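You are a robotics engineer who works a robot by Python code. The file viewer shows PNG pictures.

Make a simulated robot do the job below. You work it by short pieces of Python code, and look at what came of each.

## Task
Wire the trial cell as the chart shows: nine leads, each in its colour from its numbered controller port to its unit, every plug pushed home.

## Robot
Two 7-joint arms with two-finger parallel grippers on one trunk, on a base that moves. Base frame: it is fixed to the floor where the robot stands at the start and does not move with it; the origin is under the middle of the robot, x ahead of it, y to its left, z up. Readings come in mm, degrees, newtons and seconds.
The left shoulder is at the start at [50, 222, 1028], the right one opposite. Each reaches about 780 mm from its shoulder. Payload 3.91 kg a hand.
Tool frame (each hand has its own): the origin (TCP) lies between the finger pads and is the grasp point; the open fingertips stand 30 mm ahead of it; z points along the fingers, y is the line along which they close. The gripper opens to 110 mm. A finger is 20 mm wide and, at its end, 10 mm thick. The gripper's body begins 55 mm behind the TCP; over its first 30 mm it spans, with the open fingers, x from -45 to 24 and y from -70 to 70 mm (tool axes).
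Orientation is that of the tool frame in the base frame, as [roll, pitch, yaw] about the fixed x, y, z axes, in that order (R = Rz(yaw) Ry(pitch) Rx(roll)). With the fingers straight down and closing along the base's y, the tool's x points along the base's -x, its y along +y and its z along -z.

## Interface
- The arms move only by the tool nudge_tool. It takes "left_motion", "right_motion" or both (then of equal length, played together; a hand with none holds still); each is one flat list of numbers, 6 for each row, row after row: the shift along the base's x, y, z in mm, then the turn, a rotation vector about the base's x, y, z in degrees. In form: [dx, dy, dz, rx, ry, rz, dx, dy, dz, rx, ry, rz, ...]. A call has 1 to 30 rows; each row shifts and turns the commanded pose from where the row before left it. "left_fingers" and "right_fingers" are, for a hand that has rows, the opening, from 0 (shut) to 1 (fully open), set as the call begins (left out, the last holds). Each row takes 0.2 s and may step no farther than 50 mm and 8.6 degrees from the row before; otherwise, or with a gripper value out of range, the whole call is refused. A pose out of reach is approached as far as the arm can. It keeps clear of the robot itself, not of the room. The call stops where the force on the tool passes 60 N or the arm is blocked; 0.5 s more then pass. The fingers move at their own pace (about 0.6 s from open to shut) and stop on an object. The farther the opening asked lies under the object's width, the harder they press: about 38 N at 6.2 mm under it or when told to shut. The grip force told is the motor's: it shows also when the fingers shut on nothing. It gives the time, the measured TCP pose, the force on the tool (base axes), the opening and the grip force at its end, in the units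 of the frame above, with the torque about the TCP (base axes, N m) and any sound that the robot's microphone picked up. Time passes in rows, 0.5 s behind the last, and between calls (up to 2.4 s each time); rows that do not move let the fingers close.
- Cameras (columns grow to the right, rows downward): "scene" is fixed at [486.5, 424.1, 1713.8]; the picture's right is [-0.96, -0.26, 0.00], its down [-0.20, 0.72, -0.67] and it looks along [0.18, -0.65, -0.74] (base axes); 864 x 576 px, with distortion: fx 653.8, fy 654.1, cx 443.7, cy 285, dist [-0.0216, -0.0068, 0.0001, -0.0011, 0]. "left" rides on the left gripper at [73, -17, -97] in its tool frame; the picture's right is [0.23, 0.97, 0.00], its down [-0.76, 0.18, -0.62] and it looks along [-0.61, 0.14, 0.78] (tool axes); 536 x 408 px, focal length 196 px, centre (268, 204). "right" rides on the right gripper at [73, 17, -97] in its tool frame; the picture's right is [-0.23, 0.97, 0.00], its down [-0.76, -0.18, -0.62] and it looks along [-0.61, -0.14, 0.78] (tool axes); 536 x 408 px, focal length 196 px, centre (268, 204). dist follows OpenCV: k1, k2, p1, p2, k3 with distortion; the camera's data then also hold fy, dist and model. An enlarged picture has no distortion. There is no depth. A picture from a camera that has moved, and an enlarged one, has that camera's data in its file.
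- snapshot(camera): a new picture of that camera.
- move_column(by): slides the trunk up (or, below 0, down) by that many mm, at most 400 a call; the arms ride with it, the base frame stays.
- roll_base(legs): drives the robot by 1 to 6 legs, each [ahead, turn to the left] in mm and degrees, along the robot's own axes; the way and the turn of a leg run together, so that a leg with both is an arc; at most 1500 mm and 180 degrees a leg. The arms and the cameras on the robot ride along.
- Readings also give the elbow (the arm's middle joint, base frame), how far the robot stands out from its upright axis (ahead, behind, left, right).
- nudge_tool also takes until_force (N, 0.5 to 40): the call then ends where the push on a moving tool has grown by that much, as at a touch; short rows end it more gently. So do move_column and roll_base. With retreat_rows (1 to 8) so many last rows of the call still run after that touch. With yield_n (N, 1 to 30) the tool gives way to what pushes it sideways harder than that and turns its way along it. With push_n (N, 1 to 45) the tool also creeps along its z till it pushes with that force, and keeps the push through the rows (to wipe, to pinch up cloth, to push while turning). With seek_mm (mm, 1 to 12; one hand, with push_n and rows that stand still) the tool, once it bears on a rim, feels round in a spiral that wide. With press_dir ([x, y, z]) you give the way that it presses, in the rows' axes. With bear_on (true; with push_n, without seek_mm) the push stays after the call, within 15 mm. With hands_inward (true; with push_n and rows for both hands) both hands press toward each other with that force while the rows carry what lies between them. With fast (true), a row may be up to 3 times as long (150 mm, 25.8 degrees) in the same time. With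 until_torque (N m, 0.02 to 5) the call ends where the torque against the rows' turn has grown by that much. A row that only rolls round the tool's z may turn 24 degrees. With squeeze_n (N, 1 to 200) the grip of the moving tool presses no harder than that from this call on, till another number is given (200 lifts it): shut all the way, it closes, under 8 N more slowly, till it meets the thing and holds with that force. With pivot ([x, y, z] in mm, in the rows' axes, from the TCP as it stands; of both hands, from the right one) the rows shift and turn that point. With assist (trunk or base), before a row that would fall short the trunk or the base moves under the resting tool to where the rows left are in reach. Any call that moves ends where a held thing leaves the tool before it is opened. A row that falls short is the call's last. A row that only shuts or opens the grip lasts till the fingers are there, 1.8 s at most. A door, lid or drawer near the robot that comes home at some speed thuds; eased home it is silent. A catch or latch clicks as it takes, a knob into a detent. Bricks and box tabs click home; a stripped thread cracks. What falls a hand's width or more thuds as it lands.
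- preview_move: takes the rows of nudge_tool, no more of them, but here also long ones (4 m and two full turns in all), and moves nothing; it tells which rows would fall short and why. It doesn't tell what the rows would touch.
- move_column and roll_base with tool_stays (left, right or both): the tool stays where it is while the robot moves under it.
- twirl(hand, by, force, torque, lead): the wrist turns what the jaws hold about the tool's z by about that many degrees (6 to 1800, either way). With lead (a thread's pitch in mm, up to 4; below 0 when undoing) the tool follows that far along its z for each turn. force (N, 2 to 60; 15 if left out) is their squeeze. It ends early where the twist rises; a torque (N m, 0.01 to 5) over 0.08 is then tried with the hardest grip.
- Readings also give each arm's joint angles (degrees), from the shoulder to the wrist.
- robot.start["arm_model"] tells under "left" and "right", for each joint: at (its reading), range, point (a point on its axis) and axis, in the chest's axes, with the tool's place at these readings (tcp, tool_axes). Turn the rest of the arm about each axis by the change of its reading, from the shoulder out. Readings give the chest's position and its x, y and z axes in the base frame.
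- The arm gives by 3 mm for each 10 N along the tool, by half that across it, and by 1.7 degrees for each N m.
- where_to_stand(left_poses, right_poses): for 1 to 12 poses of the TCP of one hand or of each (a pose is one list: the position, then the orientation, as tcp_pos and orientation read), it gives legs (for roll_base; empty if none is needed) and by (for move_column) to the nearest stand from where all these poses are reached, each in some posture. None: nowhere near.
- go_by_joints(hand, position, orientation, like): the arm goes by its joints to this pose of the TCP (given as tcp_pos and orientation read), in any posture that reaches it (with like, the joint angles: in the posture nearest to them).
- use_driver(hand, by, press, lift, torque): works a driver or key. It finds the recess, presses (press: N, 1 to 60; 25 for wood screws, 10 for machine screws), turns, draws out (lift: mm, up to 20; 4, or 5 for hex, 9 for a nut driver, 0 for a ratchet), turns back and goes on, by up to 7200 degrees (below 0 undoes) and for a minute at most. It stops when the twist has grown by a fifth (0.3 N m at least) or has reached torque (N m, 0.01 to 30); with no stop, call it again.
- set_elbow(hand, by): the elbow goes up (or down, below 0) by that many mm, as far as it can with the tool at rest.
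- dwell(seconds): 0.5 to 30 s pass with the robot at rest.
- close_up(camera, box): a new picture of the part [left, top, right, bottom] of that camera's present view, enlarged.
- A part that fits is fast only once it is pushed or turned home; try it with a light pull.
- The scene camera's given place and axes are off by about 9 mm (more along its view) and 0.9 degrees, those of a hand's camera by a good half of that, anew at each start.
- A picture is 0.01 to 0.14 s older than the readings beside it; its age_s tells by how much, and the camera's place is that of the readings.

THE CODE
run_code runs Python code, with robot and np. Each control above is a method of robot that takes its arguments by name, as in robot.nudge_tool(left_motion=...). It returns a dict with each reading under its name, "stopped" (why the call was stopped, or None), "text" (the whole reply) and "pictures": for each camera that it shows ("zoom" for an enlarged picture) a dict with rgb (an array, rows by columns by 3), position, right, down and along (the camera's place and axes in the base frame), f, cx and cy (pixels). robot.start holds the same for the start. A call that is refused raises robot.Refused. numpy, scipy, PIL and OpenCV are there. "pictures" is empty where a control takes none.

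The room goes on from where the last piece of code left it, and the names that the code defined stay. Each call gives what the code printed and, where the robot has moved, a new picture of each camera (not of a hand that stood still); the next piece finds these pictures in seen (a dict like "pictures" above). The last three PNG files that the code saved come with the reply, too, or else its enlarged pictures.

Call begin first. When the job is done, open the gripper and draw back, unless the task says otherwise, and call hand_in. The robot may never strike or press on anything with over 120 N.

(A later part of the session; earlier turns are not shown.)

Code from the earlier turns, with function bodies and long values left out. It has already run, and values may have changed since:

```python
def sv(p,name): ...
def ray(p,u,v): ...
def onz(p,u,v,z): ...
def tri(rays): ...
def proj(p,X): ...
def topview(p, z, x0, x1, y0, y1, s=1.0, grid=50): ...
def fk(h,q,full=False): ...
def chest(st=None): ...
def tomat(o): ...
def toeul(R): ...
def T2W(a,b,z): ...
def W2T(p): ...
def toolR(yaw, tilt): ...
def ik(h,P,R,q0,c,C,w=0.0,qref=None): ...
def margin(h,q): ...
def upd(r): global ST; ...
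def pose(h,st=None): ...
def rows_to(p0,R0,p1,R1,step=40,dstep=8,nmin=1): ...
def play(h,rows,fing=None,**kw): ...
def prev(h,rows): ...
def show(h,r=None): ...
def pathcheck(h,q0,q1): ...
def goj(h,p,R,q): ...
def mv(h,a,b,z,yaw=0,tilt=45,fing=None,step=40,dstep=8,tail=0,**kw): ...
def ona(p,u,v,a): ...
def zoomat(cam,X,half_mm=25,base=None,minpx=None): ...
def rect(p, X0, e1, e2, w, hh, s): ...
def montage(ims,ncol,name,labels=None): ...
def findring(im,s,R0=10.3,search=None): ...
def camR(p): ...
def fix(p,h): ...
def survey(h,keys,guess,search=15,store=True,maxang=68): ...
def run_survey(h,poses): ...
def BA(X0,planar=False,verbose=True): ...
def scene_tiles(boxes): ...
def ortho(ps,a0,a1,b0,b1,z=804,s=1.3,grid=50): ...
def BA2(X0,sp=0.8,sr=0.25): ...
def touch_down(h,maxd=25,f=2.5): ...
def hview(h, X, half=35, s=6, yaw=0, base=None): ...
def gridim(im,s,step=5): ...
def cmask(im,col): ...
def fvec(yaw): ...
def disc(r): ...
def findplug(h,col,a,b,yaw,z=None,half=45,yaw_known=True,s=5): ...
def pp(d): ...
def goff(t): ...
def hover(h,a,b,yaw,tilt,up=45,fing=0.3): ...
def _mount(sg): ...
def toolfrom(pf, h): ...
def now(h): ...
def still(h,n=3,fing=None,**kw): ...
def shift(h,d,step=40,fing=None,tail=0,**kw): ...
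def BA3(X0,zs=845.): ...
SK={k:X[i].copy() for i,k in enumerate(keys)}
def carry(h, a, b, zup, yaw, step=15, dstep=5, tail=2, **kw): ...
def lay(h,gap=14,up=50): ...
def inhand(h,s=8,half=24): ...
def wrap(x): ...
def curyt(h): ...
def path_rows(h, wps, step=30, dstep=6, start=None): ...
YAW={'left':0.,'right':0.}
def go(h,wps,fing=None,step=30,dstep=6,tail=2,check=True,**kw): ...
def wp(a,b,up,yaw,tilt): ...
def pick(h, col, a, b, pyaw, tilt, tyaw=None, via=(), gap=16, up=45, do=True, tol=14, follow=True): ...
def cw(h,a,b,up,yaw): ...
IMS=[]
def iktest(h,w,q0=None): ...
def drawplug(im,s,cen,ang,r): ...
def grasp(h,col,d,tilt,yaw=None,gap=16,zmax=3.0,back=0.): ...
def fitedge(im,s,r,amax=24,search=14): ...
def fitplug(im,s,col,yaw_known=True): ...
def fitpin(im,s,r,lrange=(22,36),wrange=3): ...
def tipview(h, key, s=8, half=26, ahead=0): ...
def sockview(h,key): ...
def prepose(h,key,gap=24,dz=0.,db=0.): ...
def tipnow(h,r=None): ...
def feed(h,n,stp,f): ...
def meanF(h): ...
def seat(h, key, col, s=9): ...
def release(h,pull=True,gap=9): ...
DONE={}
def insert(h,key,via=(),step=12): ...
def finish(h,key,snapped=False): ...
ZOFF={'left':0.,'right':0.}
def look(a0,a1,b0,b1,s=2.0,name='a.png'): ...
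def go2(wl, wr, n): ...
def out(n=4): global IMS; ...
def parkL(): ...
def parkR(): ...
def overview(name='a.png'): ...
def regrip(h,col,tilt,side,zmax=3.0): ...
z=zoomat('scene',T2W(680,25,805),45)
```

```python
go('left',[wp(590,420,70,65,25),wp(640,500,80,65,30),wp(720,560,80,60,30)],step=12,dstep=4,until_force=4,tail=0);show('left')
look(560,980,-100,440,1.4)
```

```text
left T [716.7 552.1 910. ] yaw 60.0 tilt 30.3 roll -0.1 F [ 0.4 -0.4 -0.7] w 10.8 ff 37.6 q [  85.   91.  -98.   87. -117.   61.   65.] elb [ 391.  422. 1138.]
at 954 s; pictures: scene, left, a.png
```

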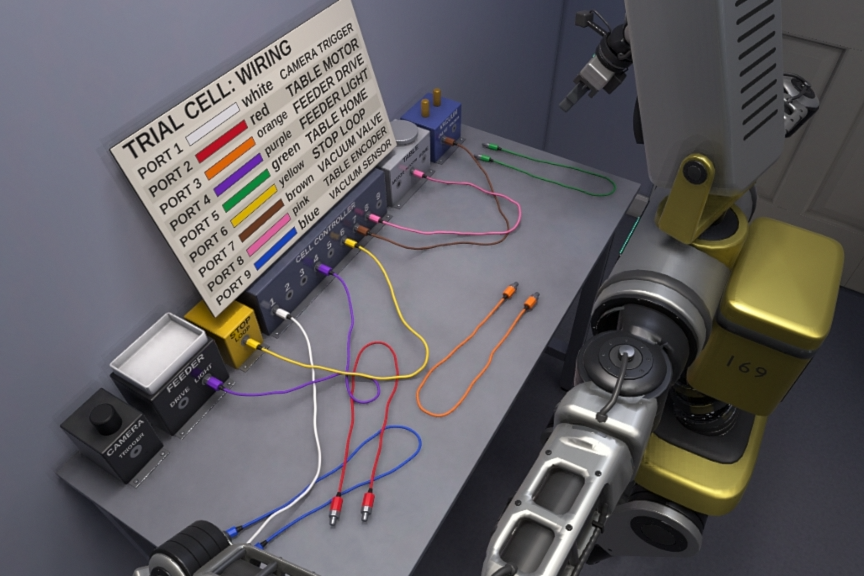

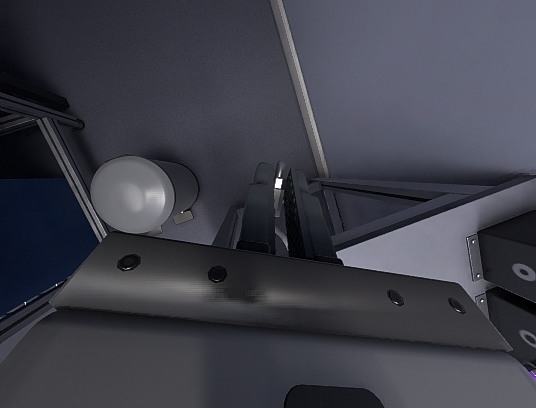

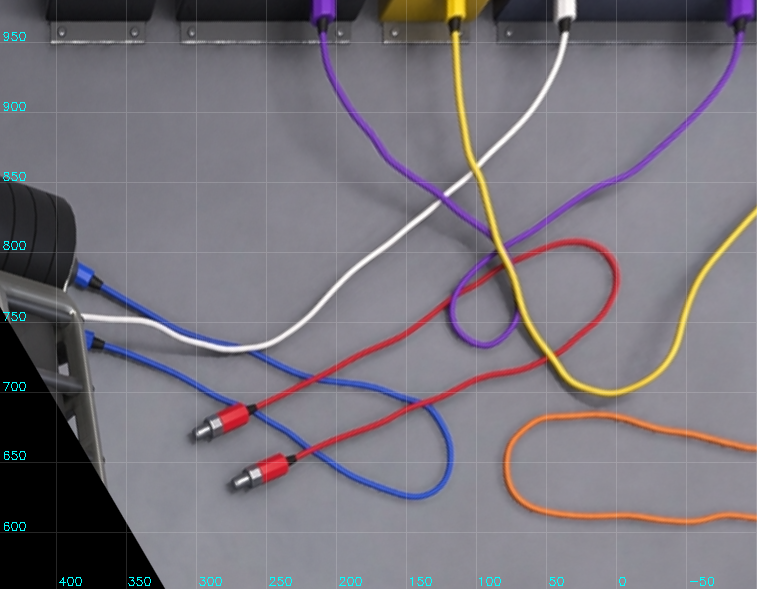

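```python
go('left',[wp(810,490,70,40,30),wp(850,400,45,20,30),wp(868,368,15,15,30)],step=10,dstep=4);show('left')
lay('left',gap=12,up=45)
try:
    go('left',[wp(860,365,45,15,35)],fing=0.45,tail=3)
    d,im=findplug('left','white',858,365,15);print(pp(d));IMS.append(im)
finally:
    out()
```

```text
left T [858.  363.9 846.6] yaw 14.8 tilt 29.8 roll -0.2 F [ 0.9 -0.6  0.3] w 10.8 ff 38.2 q [  83.   68. -106.   85. -113.   43.   44.] elb [ 506.  396. 1127.] 
laid True corner 0.6
{'a': 864.8, 'b': 376.4, 'z': 806.0, 'yaw': -7.5, 'wid': 13.0, 'len': 21.0}
at 966 s; pictures: scene, left, b.png
```

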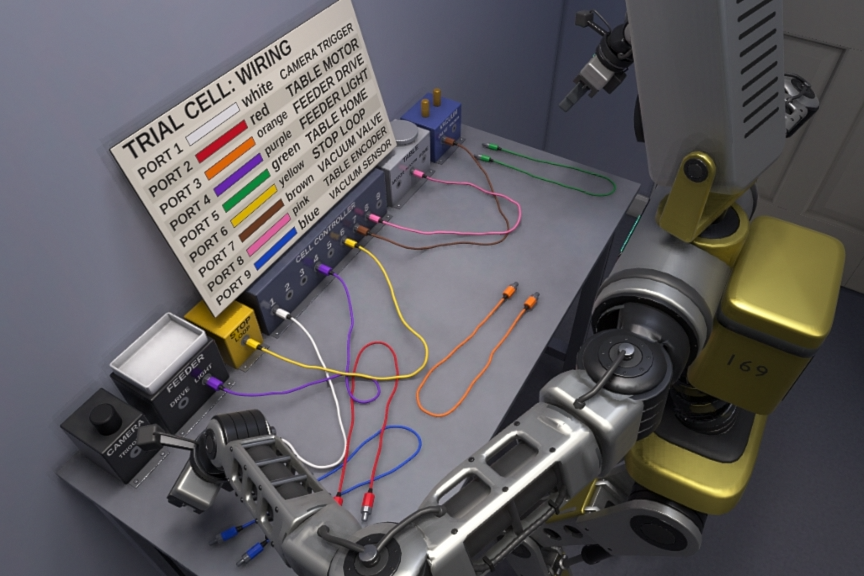

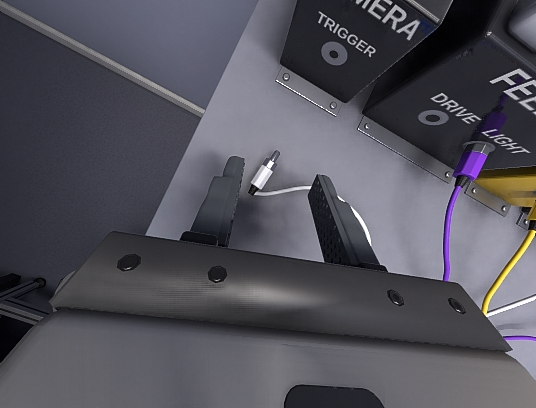

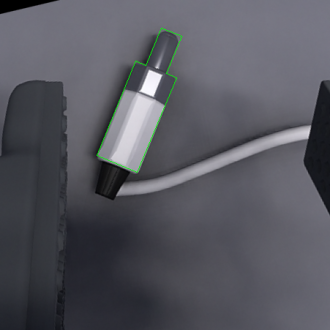

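```python
try:
    ok=grasp('left','white',d,35,gap=9)
    print(ok)
    if ok:
        YAW['left']=d['yaw'];shift('left',[0,0,25],10,tail=1)
        IMS.append(inhand('left'))
finally:
    out()
```

```text
touch True corner above table 1.0
left T [854.8 377.8 831.5] yaw -7.4 tilt 35.2 roll -0.1 F [ 0.6 -1.1 -0.5] w 10.7 ff 38.0 q [  76.   71. -104.   79.  -89.   28.   -1.] elb [ 487.  403. 1117.] 
True
in hand: body ahead 12.3 (plan 12.3) lat 1.0 dz 25.2 edges 7.6 7.5
at 973 s; pictures: scene, left, b.png
```

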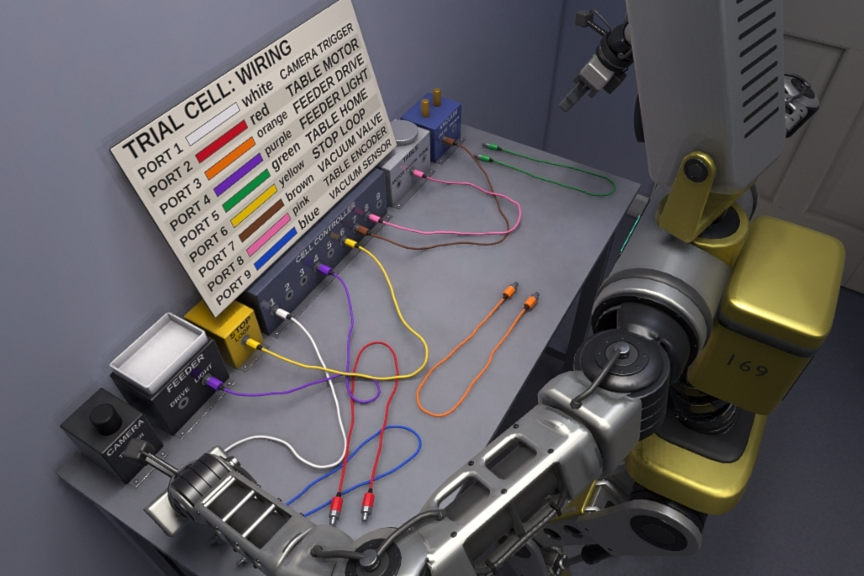

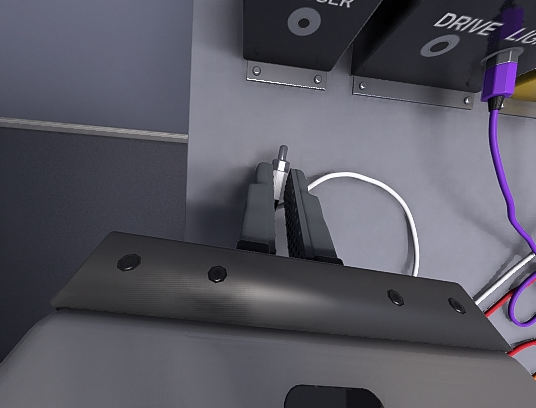

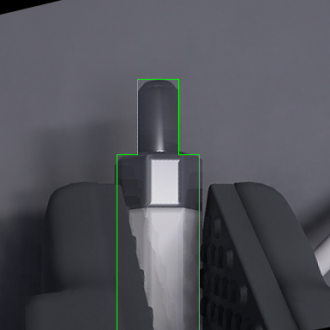

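```python
try:
    insert('left','cam')
    print(DONE)
    parkL(); overview()
finally:
    out()
```

```text
socket [965.8 369.8 843.3] [965.1 370.  845. ] r 3.6 sc 11.6 tip [940.2 369.1 845. ] [940.2 369.1 845. ] z 845.2
feed stop=True depth 6.2 b 370.3 z 845.0 F [-0.3  0.7  0.2] M [0.03, 0.03, 0.01] []
feed stop=False depth 11.5 b 370.2 z 845.1 F [-18.4  -2.6   5. ] M [-0.03, 0.24, -0.07] ['heard: snap']
F0 1.6 test pull stop=True depth 11.4 -> 12.3 [ 1.7 -1.7  2.3] None
{'vv': 'brown', 'p7': 'brown', 'p8': 'pink', 'p1': 'white', 'p4': 'purple', 'p6': 'yellow', 'fl': 'purple', 'stop': 'yellow', 'te': 'pink', 'cam': 'white'}
at 998 s; pictures: scene, left, a.png, b.png
```

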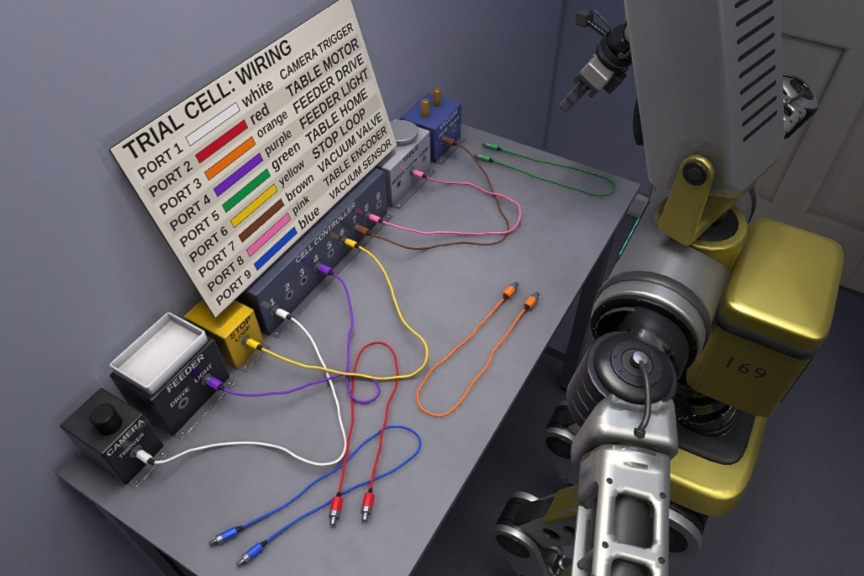

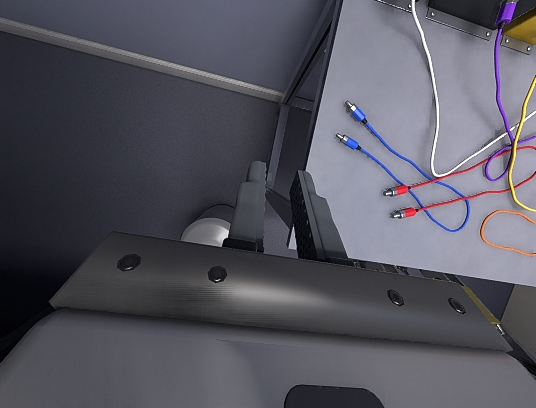

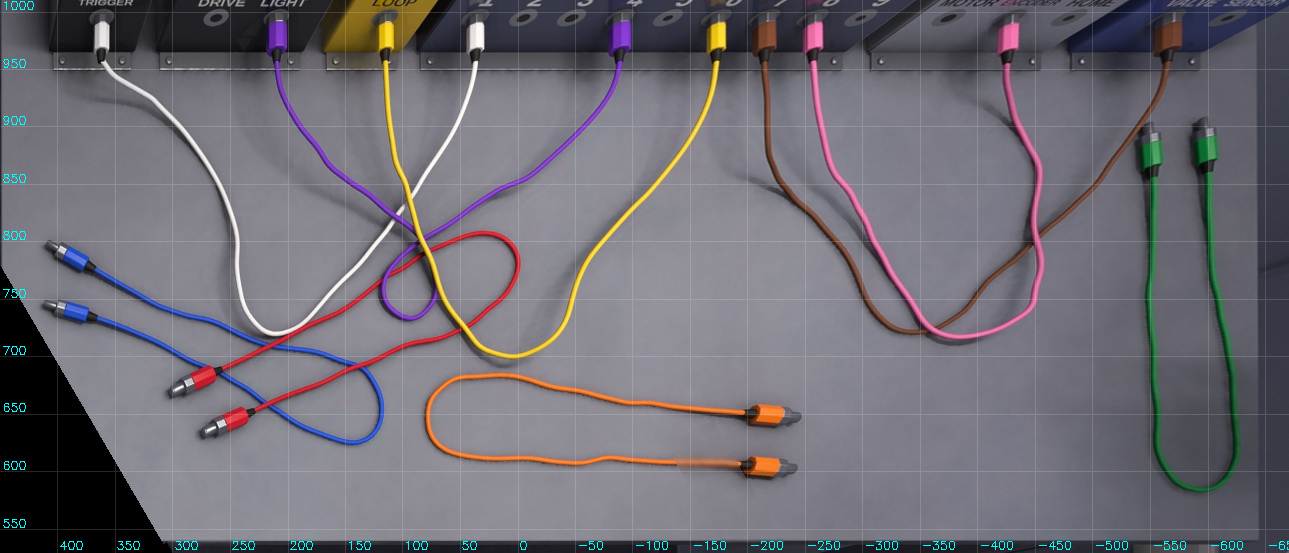

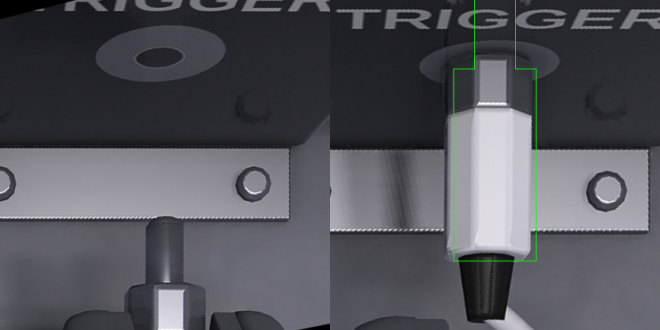

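```python
show('left');show('right')
look(560,720,-300,-140,4)
```

```text
left T [ 640.9  520.7 1010.4] yaw -0.1 tilt 30.2 roll 0.0 F [-0.6 -0.4 -0.3] w 20.9 ff 0.1 q [ 98. 112. -89.  94. -82.  71. -20.] elb [ 284.  408. 1131.] 
right T [ 691.2 -541.3 1031.3] yaw 0.2 tilt 30.0 roll -0.3 F [-0.2  0.  -0.1] w 20.6 ff 0.0 q [ 131.  110. -110.  125.  -99.   84.   17.] elb [ 339. -607. 1086.]
at 998 s; pictures: a.png
```

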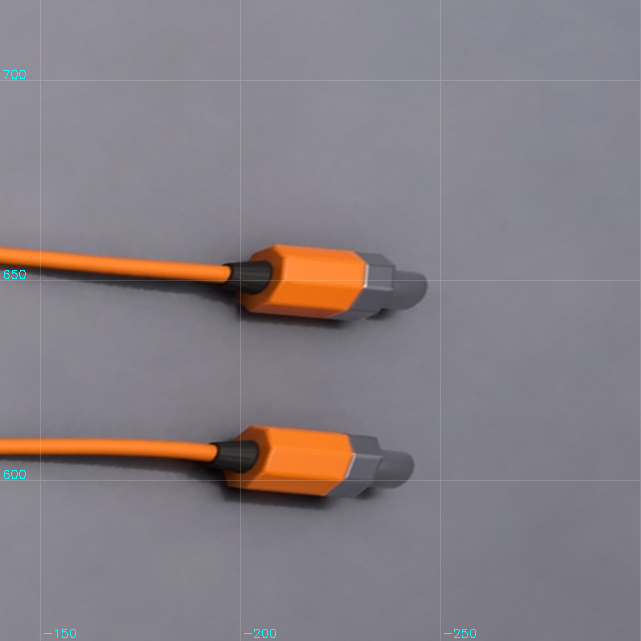

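```python
try:
    d=pick('left','orange',648,-220,-92,40,via=[wp(770,250,180,-20,35),wp(740,0,150,-70,40),wp(660,-200,100,-92,40)],gap=12,up=40)
    IMS.append(inhand('left'))
finally:
    out()
```

```text
{'a': 649.7, 'b': -213.0, 'z': 807.5, 'yaw': -95.1, 'wid': 15.5, 'len': 20.9}
touch True corner above table 0.3
left T [ 653.  -200.5  828.7] yaw -94.8 tilt 40.2 roll 0.2 F [-0.6 -0.5  0.7] w 13.4 ff 38.0 q [  74.   17. -106.  106. -109.   35.   -3.] elb [ 661.  197. 1057.] 
in hand: body ahead 13.4 (plan 14.0) lat 1.0 dz 21.9 edges 7.0 7.7
at 1010 s; pictures: scene, left, b.png
```

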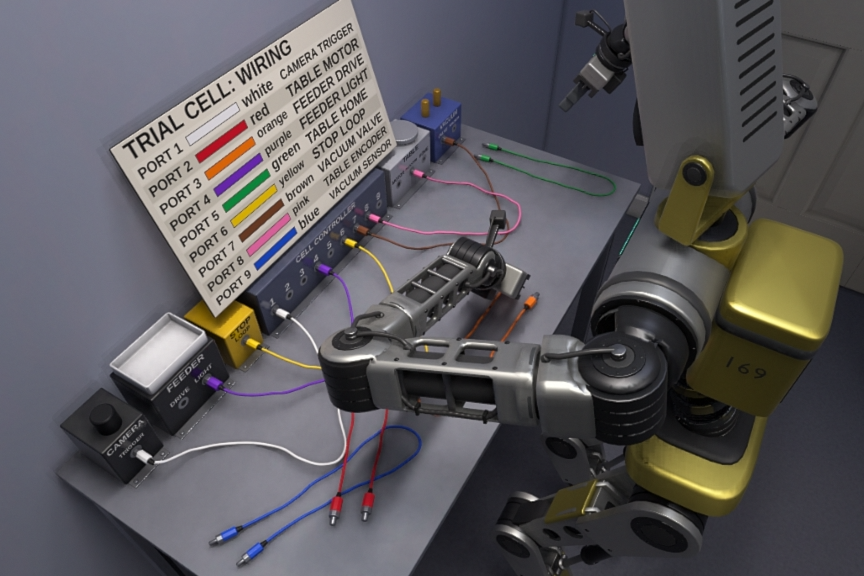

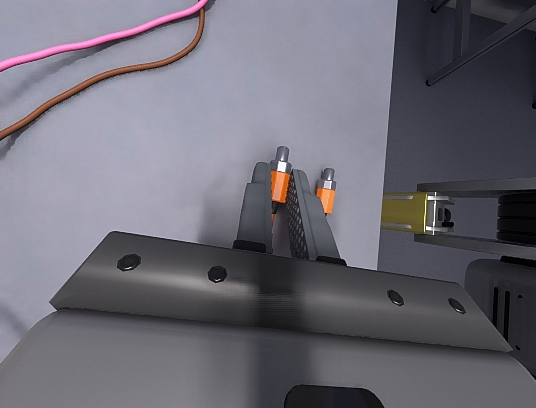

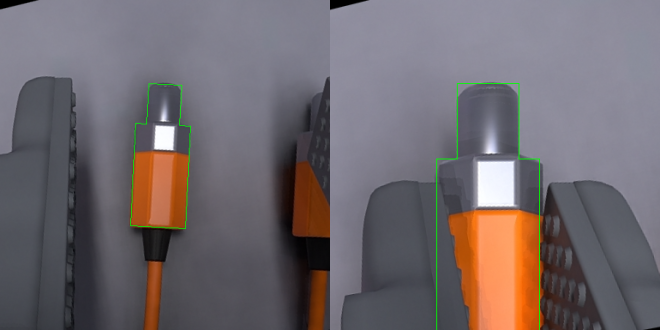

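```python
h='left'
try:
    go(h,[cw(h,680,-210,70,-85),cw(h,760,-130,110,-50),cw(h,810,0,120,-20),cw(h,830,130,110,0),cw(h,850,240,90,0)],step=20,dstep=5)
    overview()
finally:
    out()
```

```text
at 1017 s; pictures: scene, left, a.png
```

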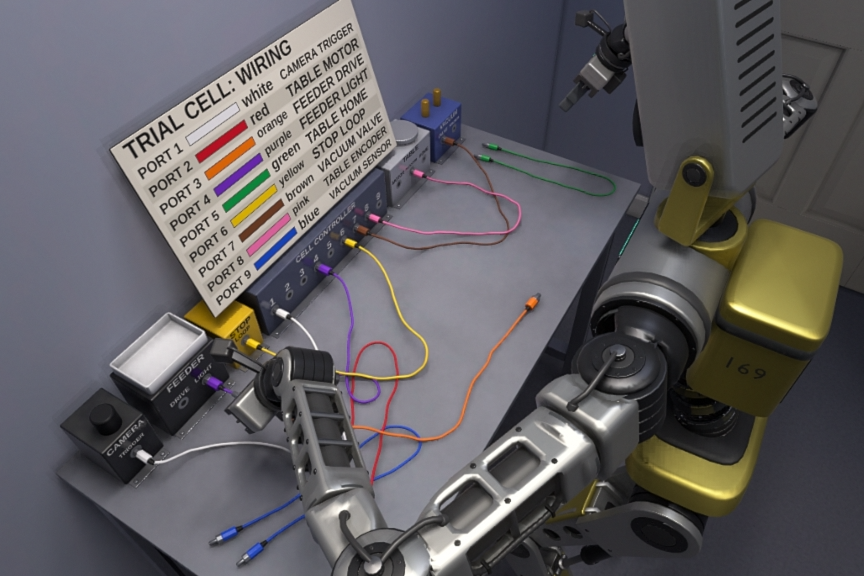

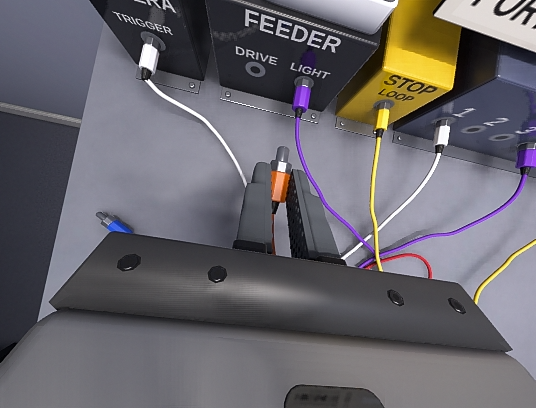

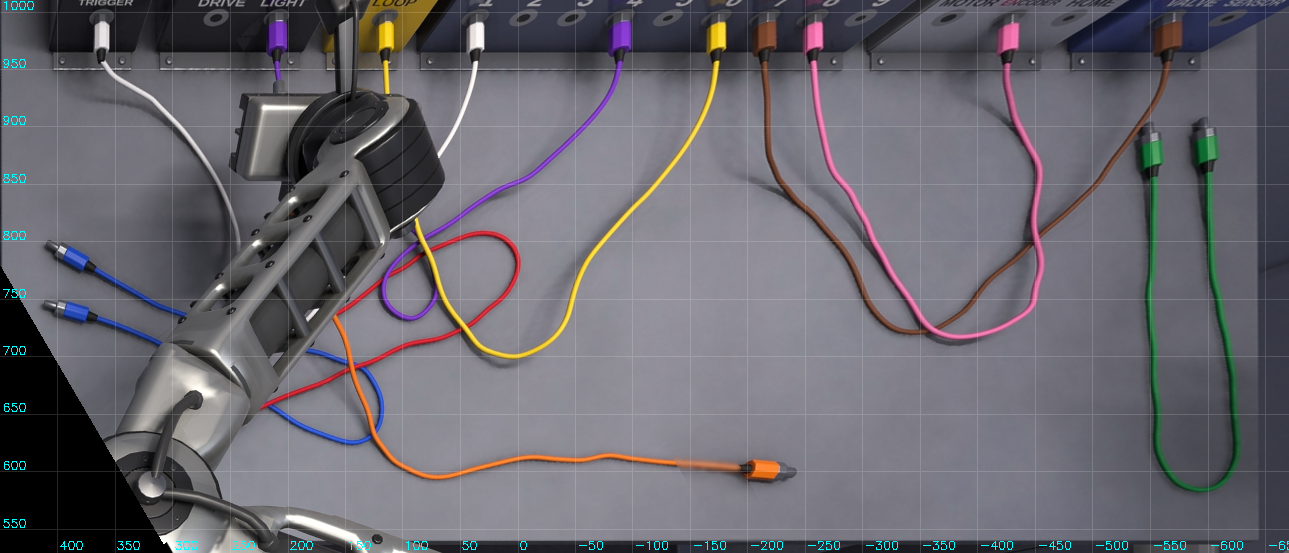

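```python
try:
    insert('left','fd')
    print(DONE)
    parkL(); overview()
finally:
    out()
```

```text
socket [965.8 275.8 843.7] [965.2 276.  845. ] r 5.0 sc 11.5 tip [938.9 275.9 846.6] [938.9 276.  846.6] z 846.5
feed stop=True depth 3.2 b 275.5 z 845.6 F [-0.5 -0.4 -0.1] M [-0.03, 0.01, 0.01] []
Traceback (most recent call last):
  File "code98", line 2, in <module>
    insert('left','fd')
    ~~~~~~^^^^^^^^^^^^^
  File "code58", line 15, in insert
    if dep<3.5: raise RuntimeError('on the rim')
                ^^^^^^^^^^^^^^^^^^^^^^^^^^^^^^^^
RuntimeError: on the rim
at 1024 s; pictures: scene, left, b.png
```

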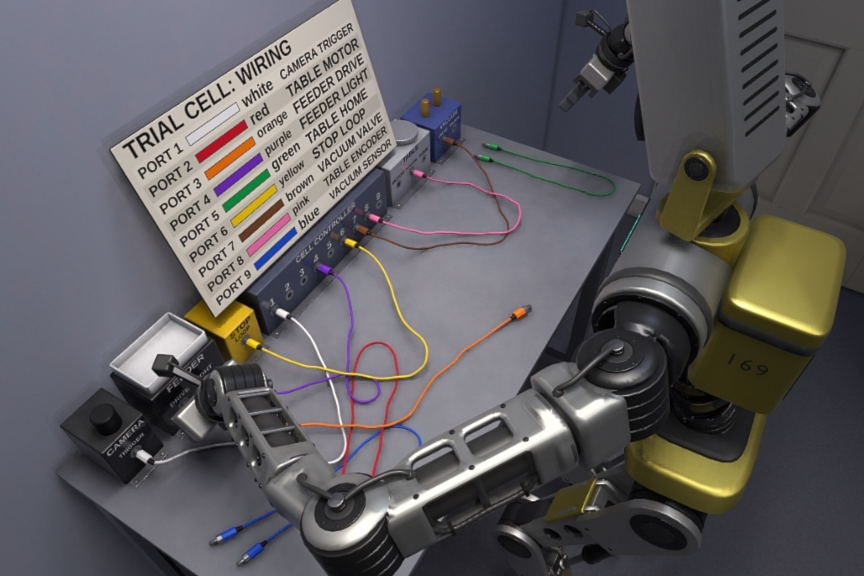

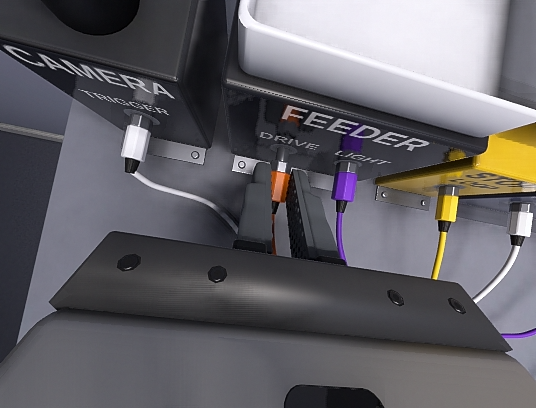

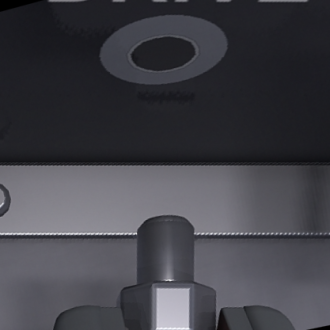

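```python
print(ZOFF)
t2,t1,im,_,zf2,e=tipview('left','fd');IMS.append(im);print(t2,t1)
out()
```

```text
{'left': 0.0, 'right': 0.0}
[967.7 275.3 845.9] [969.  275.3 845.9]
at 1024 s; pictures: b.png
```

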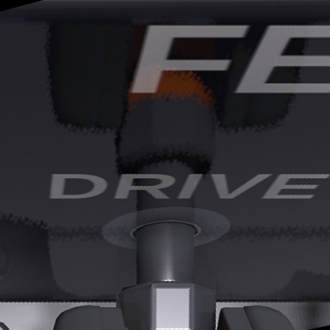

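```python
try:
    r,dep=feed('left',10,0.8,8)
    if dep>4.8:
        finish('left','fd','snap' in str(r.get('heard')))
        print(DONE)
        parkL(); overview()
finally:
    out()
```

```text
feed stop=True depth 7.3 b 275.1 z 844.7 F [-1.   1.   1.8] M [0.03, -0.06, 0.02] []
feed stop=False depth 12.5 b 275.6 z 844.8 F [-19.6  -1.5   4.6] M [-0.03, 0.22, -0.04] ['heard: snap']
F0 -0.3 test pull stop=True depth 12.5 -> 12.0 [0.2 0.5 0.1] None
{'vv': 'brown', 'p7': 'brown', 'p8': 'pink', 'p1': 'white', 'p4': 'purple', 'p6': 'yellow', 'fl': 'purple', 'stop': 'yellow', 'te': 'pink', 'cam': 'white', 'fd': 'orange'}
at 1041 s; pictures: scene, left, a.png, b.png
```

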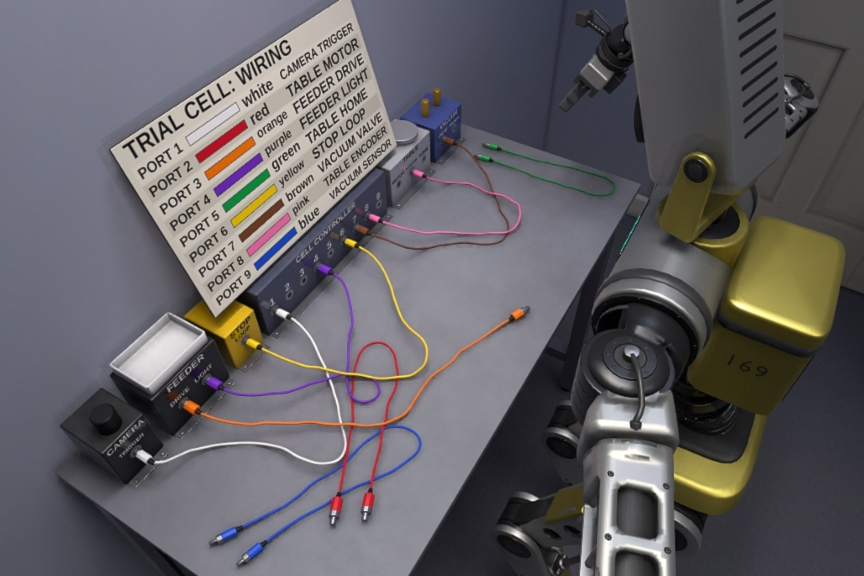

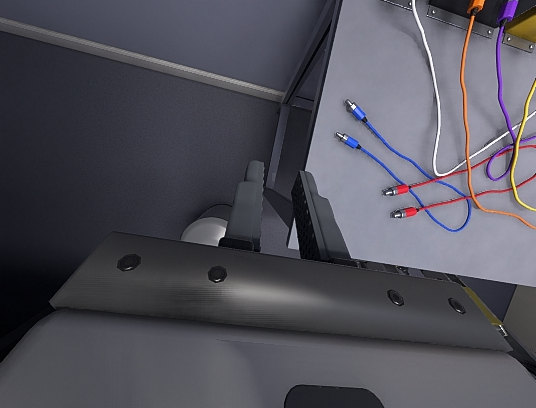

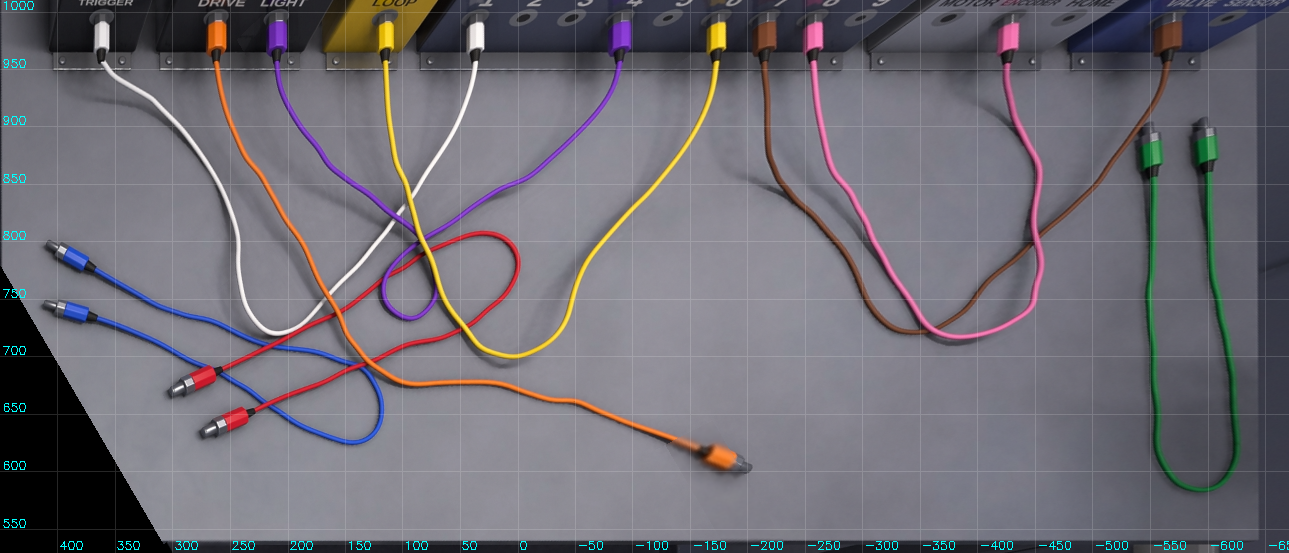

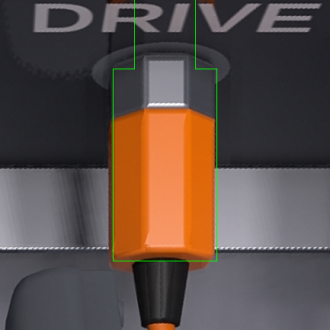

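```python
try:
    d=pick('left','orange',612,-168,-111,40,via=[wp(770,250,180,-20,35),wp(740,0,150,-70,40),wp(630,-160,100,-108,40)],gap=12,up=40)
    IMS.append(inhand('left'))
finally:
    out()
```

```text
{'a': 614.3, 'b': -172.1, 'z': 807.5, 'yaw': -112.3, 'wid': 15.6, 'len': 21.2}
touch True corner above table -0.0
left T [ 618.9 -160.6  829.7] yaw -112.2 tilt 40.2 roll 0.2 F [-0.   0.1 -0.2] w 13.7 ff 38.1 q [  67.   24. -100.  109.  -94.   44.  -36.] elb [ 639.  235. 1038.] 
in hand: body ahead 13.5 (plan 14.0) lat 0.9 dz 21.9 edges 6.8 7.7
at 1053 s; pictures: scene, left, b.png
```

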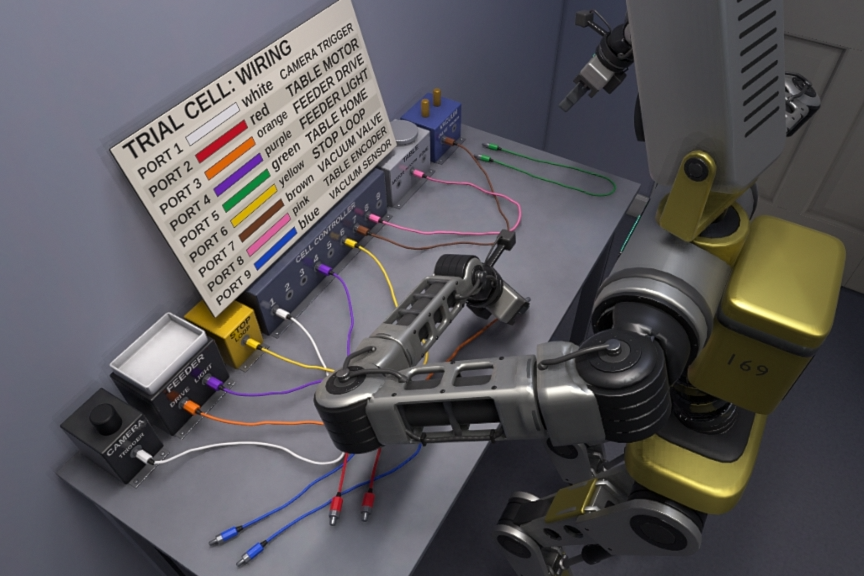

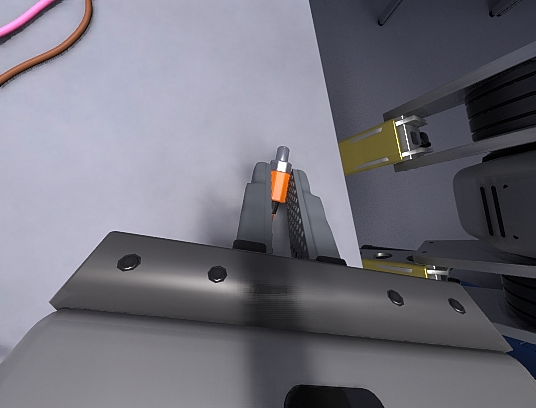

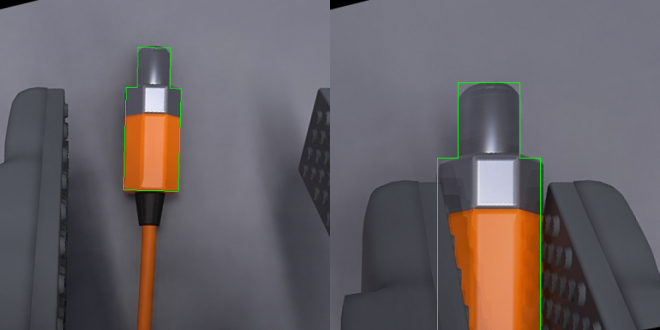

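```python
h='left'
try:
    go(h,[cw(h,680,-150,70,-85),cw(h,780,-90,100,-40),cw(h,850,-30,95,0)],step=20,dstep=5)
    insert(h,'p3')
    print(DONE)
    parkL(); overview()
finally:
    out()
```

```text
socket [965.9 -19.1 845.1] [965.9 -19.1 845. ] r 5.0 sc 11.5 tip [941.1 -19.9 845.6] [941.1 -19.7 845.6] z 846.0
feed stop=True depth 7.1 b -19.4 z 845.0 F [-0.5 -0.  -0.1] M [-0.01, 0.02, -0.02] []
feed stop=False depth 12.6 b -20.3 z 845.4 F [-15.9   3.7   2.1] M [0.09, 0.18, 0.12] ['heard: snap']
F0 0.3 test pull stop=True depth 12.6 -> 12.6 [0.5 0.4 0.7] None
{'vv': 'brown', 'p7': 'brown', 'p8': 'pink', 'p1': 'white', 'p4': 'purple', 'p6': 'yellow', 'fl': 'purple', 'stop': 'yellow', 'te': 'pink', 'cam': 'white', 'fd': 'orange', 'p3': 'orange'}
at 1081 s; pictures: scene, left, a.png, b.png
```

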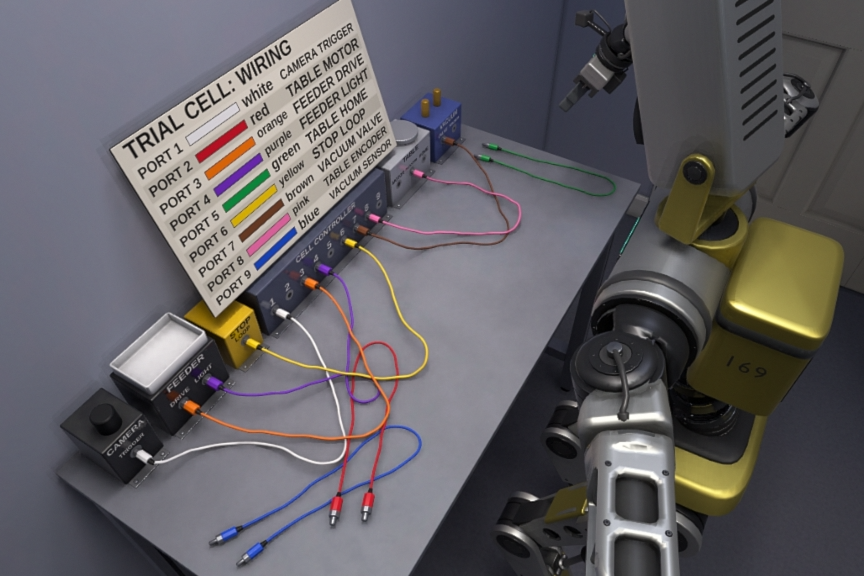

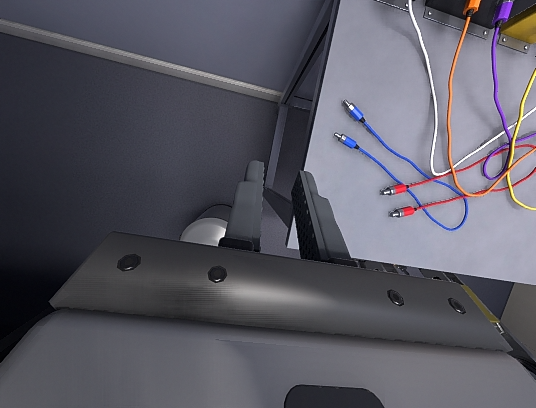

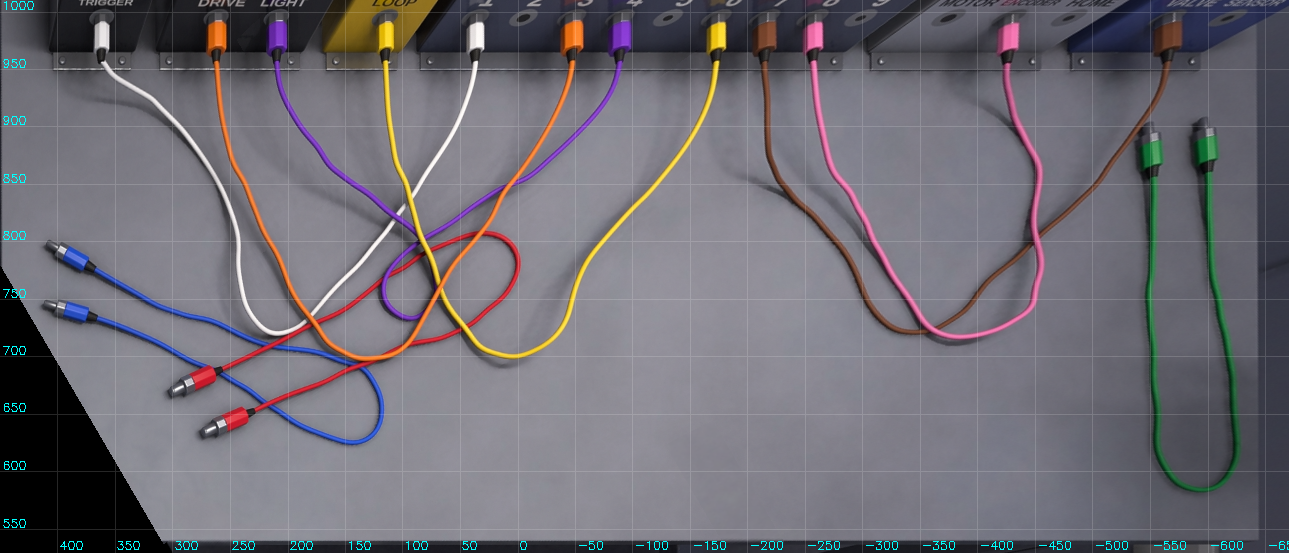

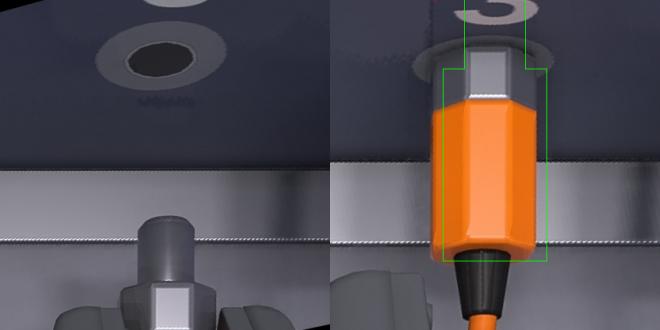

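```python
print(chest()[0])
for key in ['p5','th','tm','p9','vs']:
    iktest('right',wp(940,SK[key][1],40,0,35))
try:
    d=pick('right','green',876,-545,0,35,via=[wp(830,-545,120,0,35)],gap=12,up=45,do=False)
finally:
    out()
```

```text
[ 297.7 -183.3 1144.1]
[ 928. -100.  870.    0.   35.] e 0.0 [  84.    9. -104.   72. -127.   63.   79.]
[ 928. -433.  870.    0.   35.] e 0.0 [  88.   55. -110.   85. -115.   40.   46.]
[ 928. -333.  870.    0.   35.] e 0.0 [  86.   45. -106.   89. -125.   50.   62.]
[ 928. -260.  870.    0.   35.] e 0.0 [  84.   35. -104.   88. -129.   56.   70.]
[ 928. -565.  870.    0.   35.] e 0.0 [  87.   62. -110.   68.  -88.   34.    9.]
{'a': 874.3, 'b': -548.5, 'z': 806.0, 'yaw': 4.8, 'wid': 12.7, 'len': 20.6}
at 1083 s; pictures: scene, right, b.png
```

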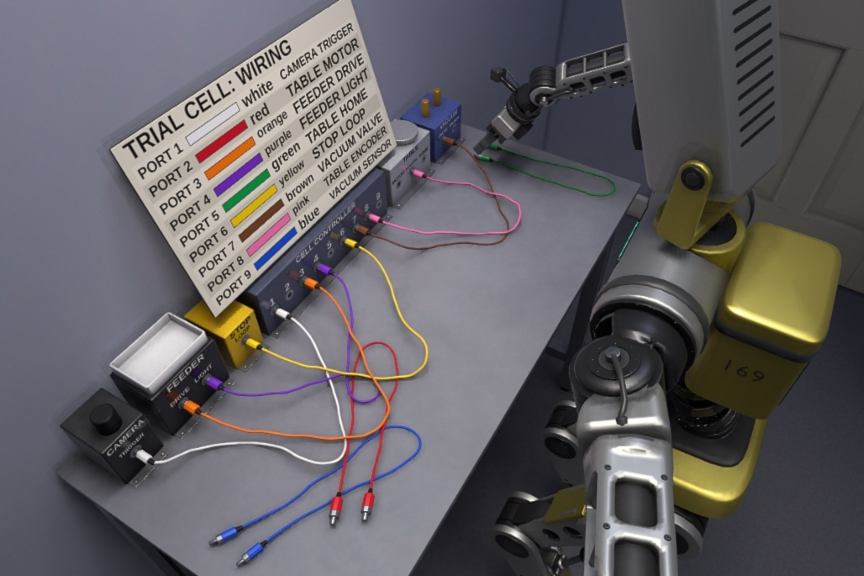

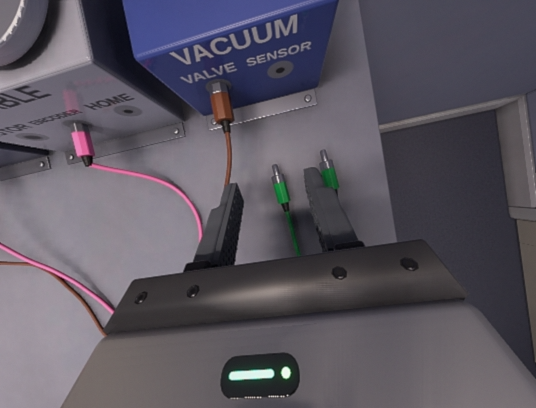

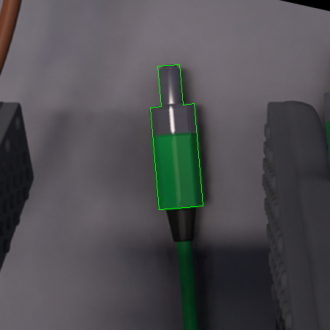

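```python
try:
    ok=grasp('right','green',d,35,gap=12)
    print(ok)
    if ok:
        YAW['right']=d['yaw'];shift('right',[0,0,25],10,tail=1)
        IMS.append(inhand('right'))
finally:
    out()
```

```text
touch True corner above table 0.1
right T [ 862.4 -551.   831.9] yaw 4.7 tilt 35.0 roll 0.2 F [ 0.2 -0.5  0. ] w 11.5 ff 37.9 q [  94.   70. -126.   83.  -96.   23.   16.] elb [ 510. -591. 1140.] 
True
in hand: body ahead 12.0 (plan 12.3) lat -0.3 dz 24.8 edges 7.7 7.7
at 1090 s; pictures: scene, right, b.png
```

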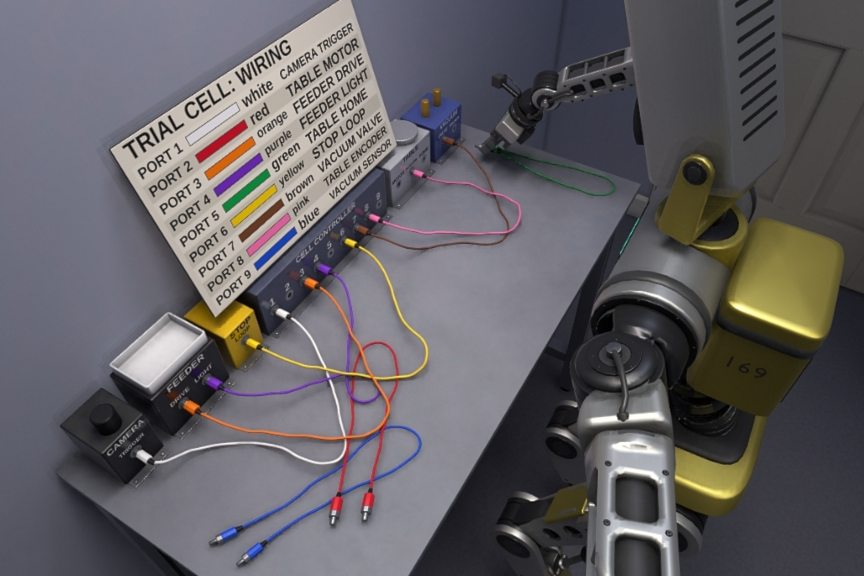

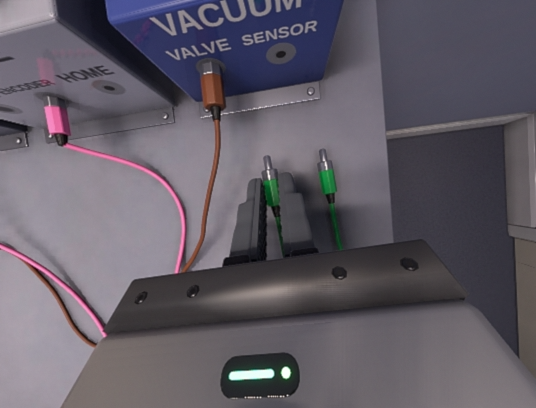

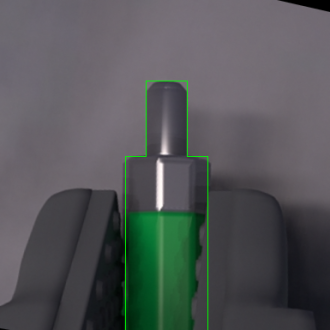

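```python
h='right'
try:
    go(h,[cw(h,850,-545,100,5),cw(h,810,-450,150,10),cw(h,800,-300,150,10),cw(h,820,-170,130,5),cw(h,850,-110,95,0)],step=22,dstep=5)
    overview()
finally:
    out()
```

```text
at 1096 s; pictures: scene, right, a.png
```

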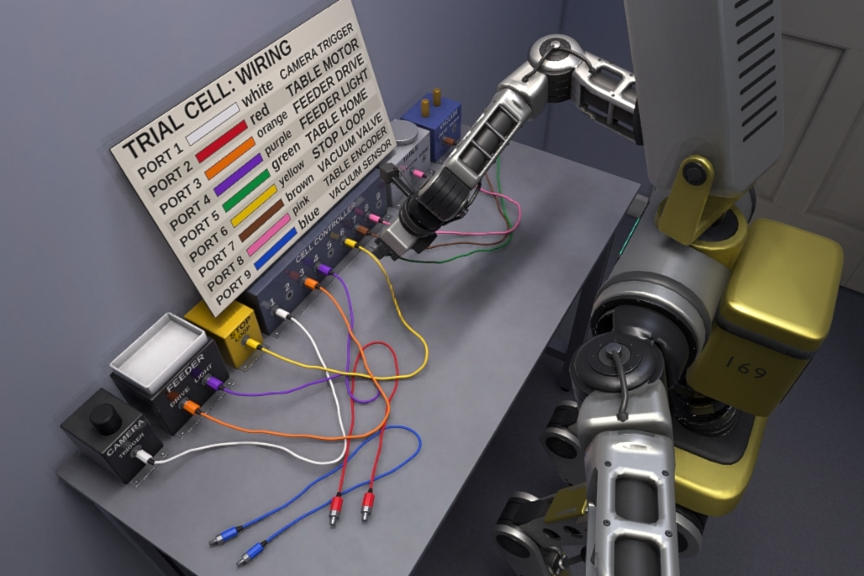

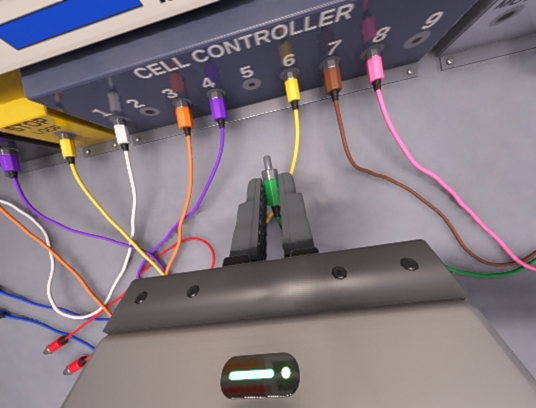

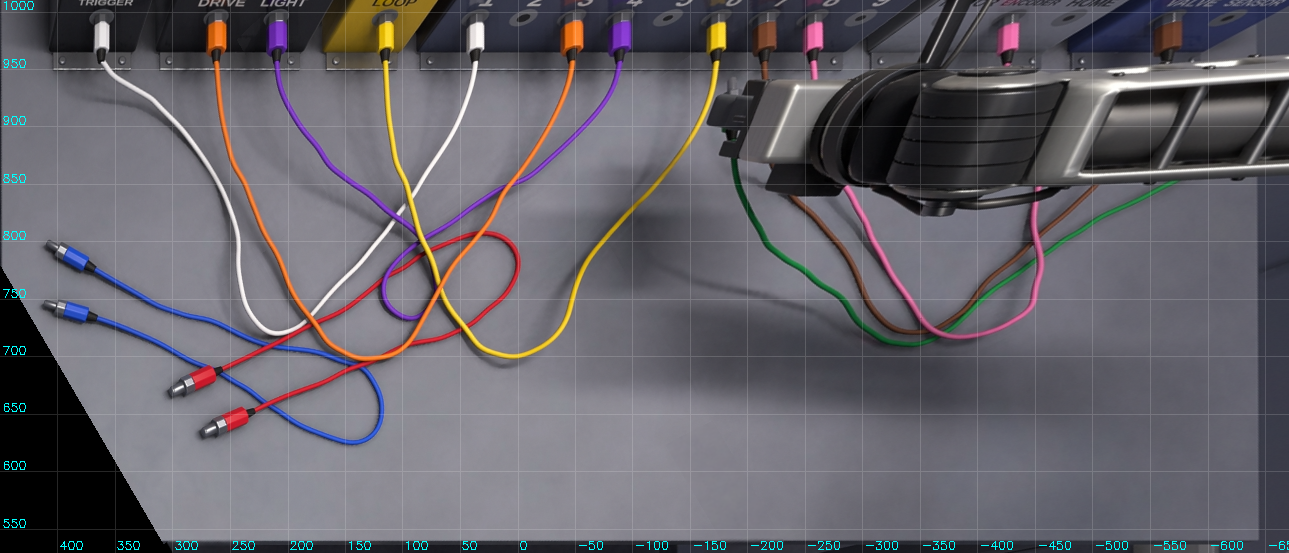

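```python
h='right'
try:
    insert(h,'p5')
    print(DONE)
    parkR(); overview()
finally:
    out()
```

```text
socket [965.8 -99.9 844.2] [ 965.6 -100.   845. ] r 3.5 sc 11.6 tip [942.1 -99.  845.4] [942.  -99.1 845.4] z 845.4
feed stop=True depth 6.3 b -100.3 z 844.8 F [ 0.6 -0.4 -0.1] M [0.02, -0.01, 0.01] []
feed stop=False depth 12.1 b -100.2 z 844.3 F [-16.9  -2.2   1.7] M [-0.0, 0.27, -0.05] ['heard: snap']
F0 0.0 test pull stop=True depth 12.6 -> 12.7 [ 1.1 -0.1  0.9] None
{'vv': 'brown', 'p7': 'brown', 'p8': 'pink', 'p1': 'white', 'p4': 'purple', 'p6': 'yellow', 'fl': 'purple', 'stop': 'yellow', 'te': 'pink', 'cam': 'white', 'fd': 'orange', 'p3': 'orange', 'p5': 'green'}
at 1119 s; pictures: scene, right, a.png, b.png
```

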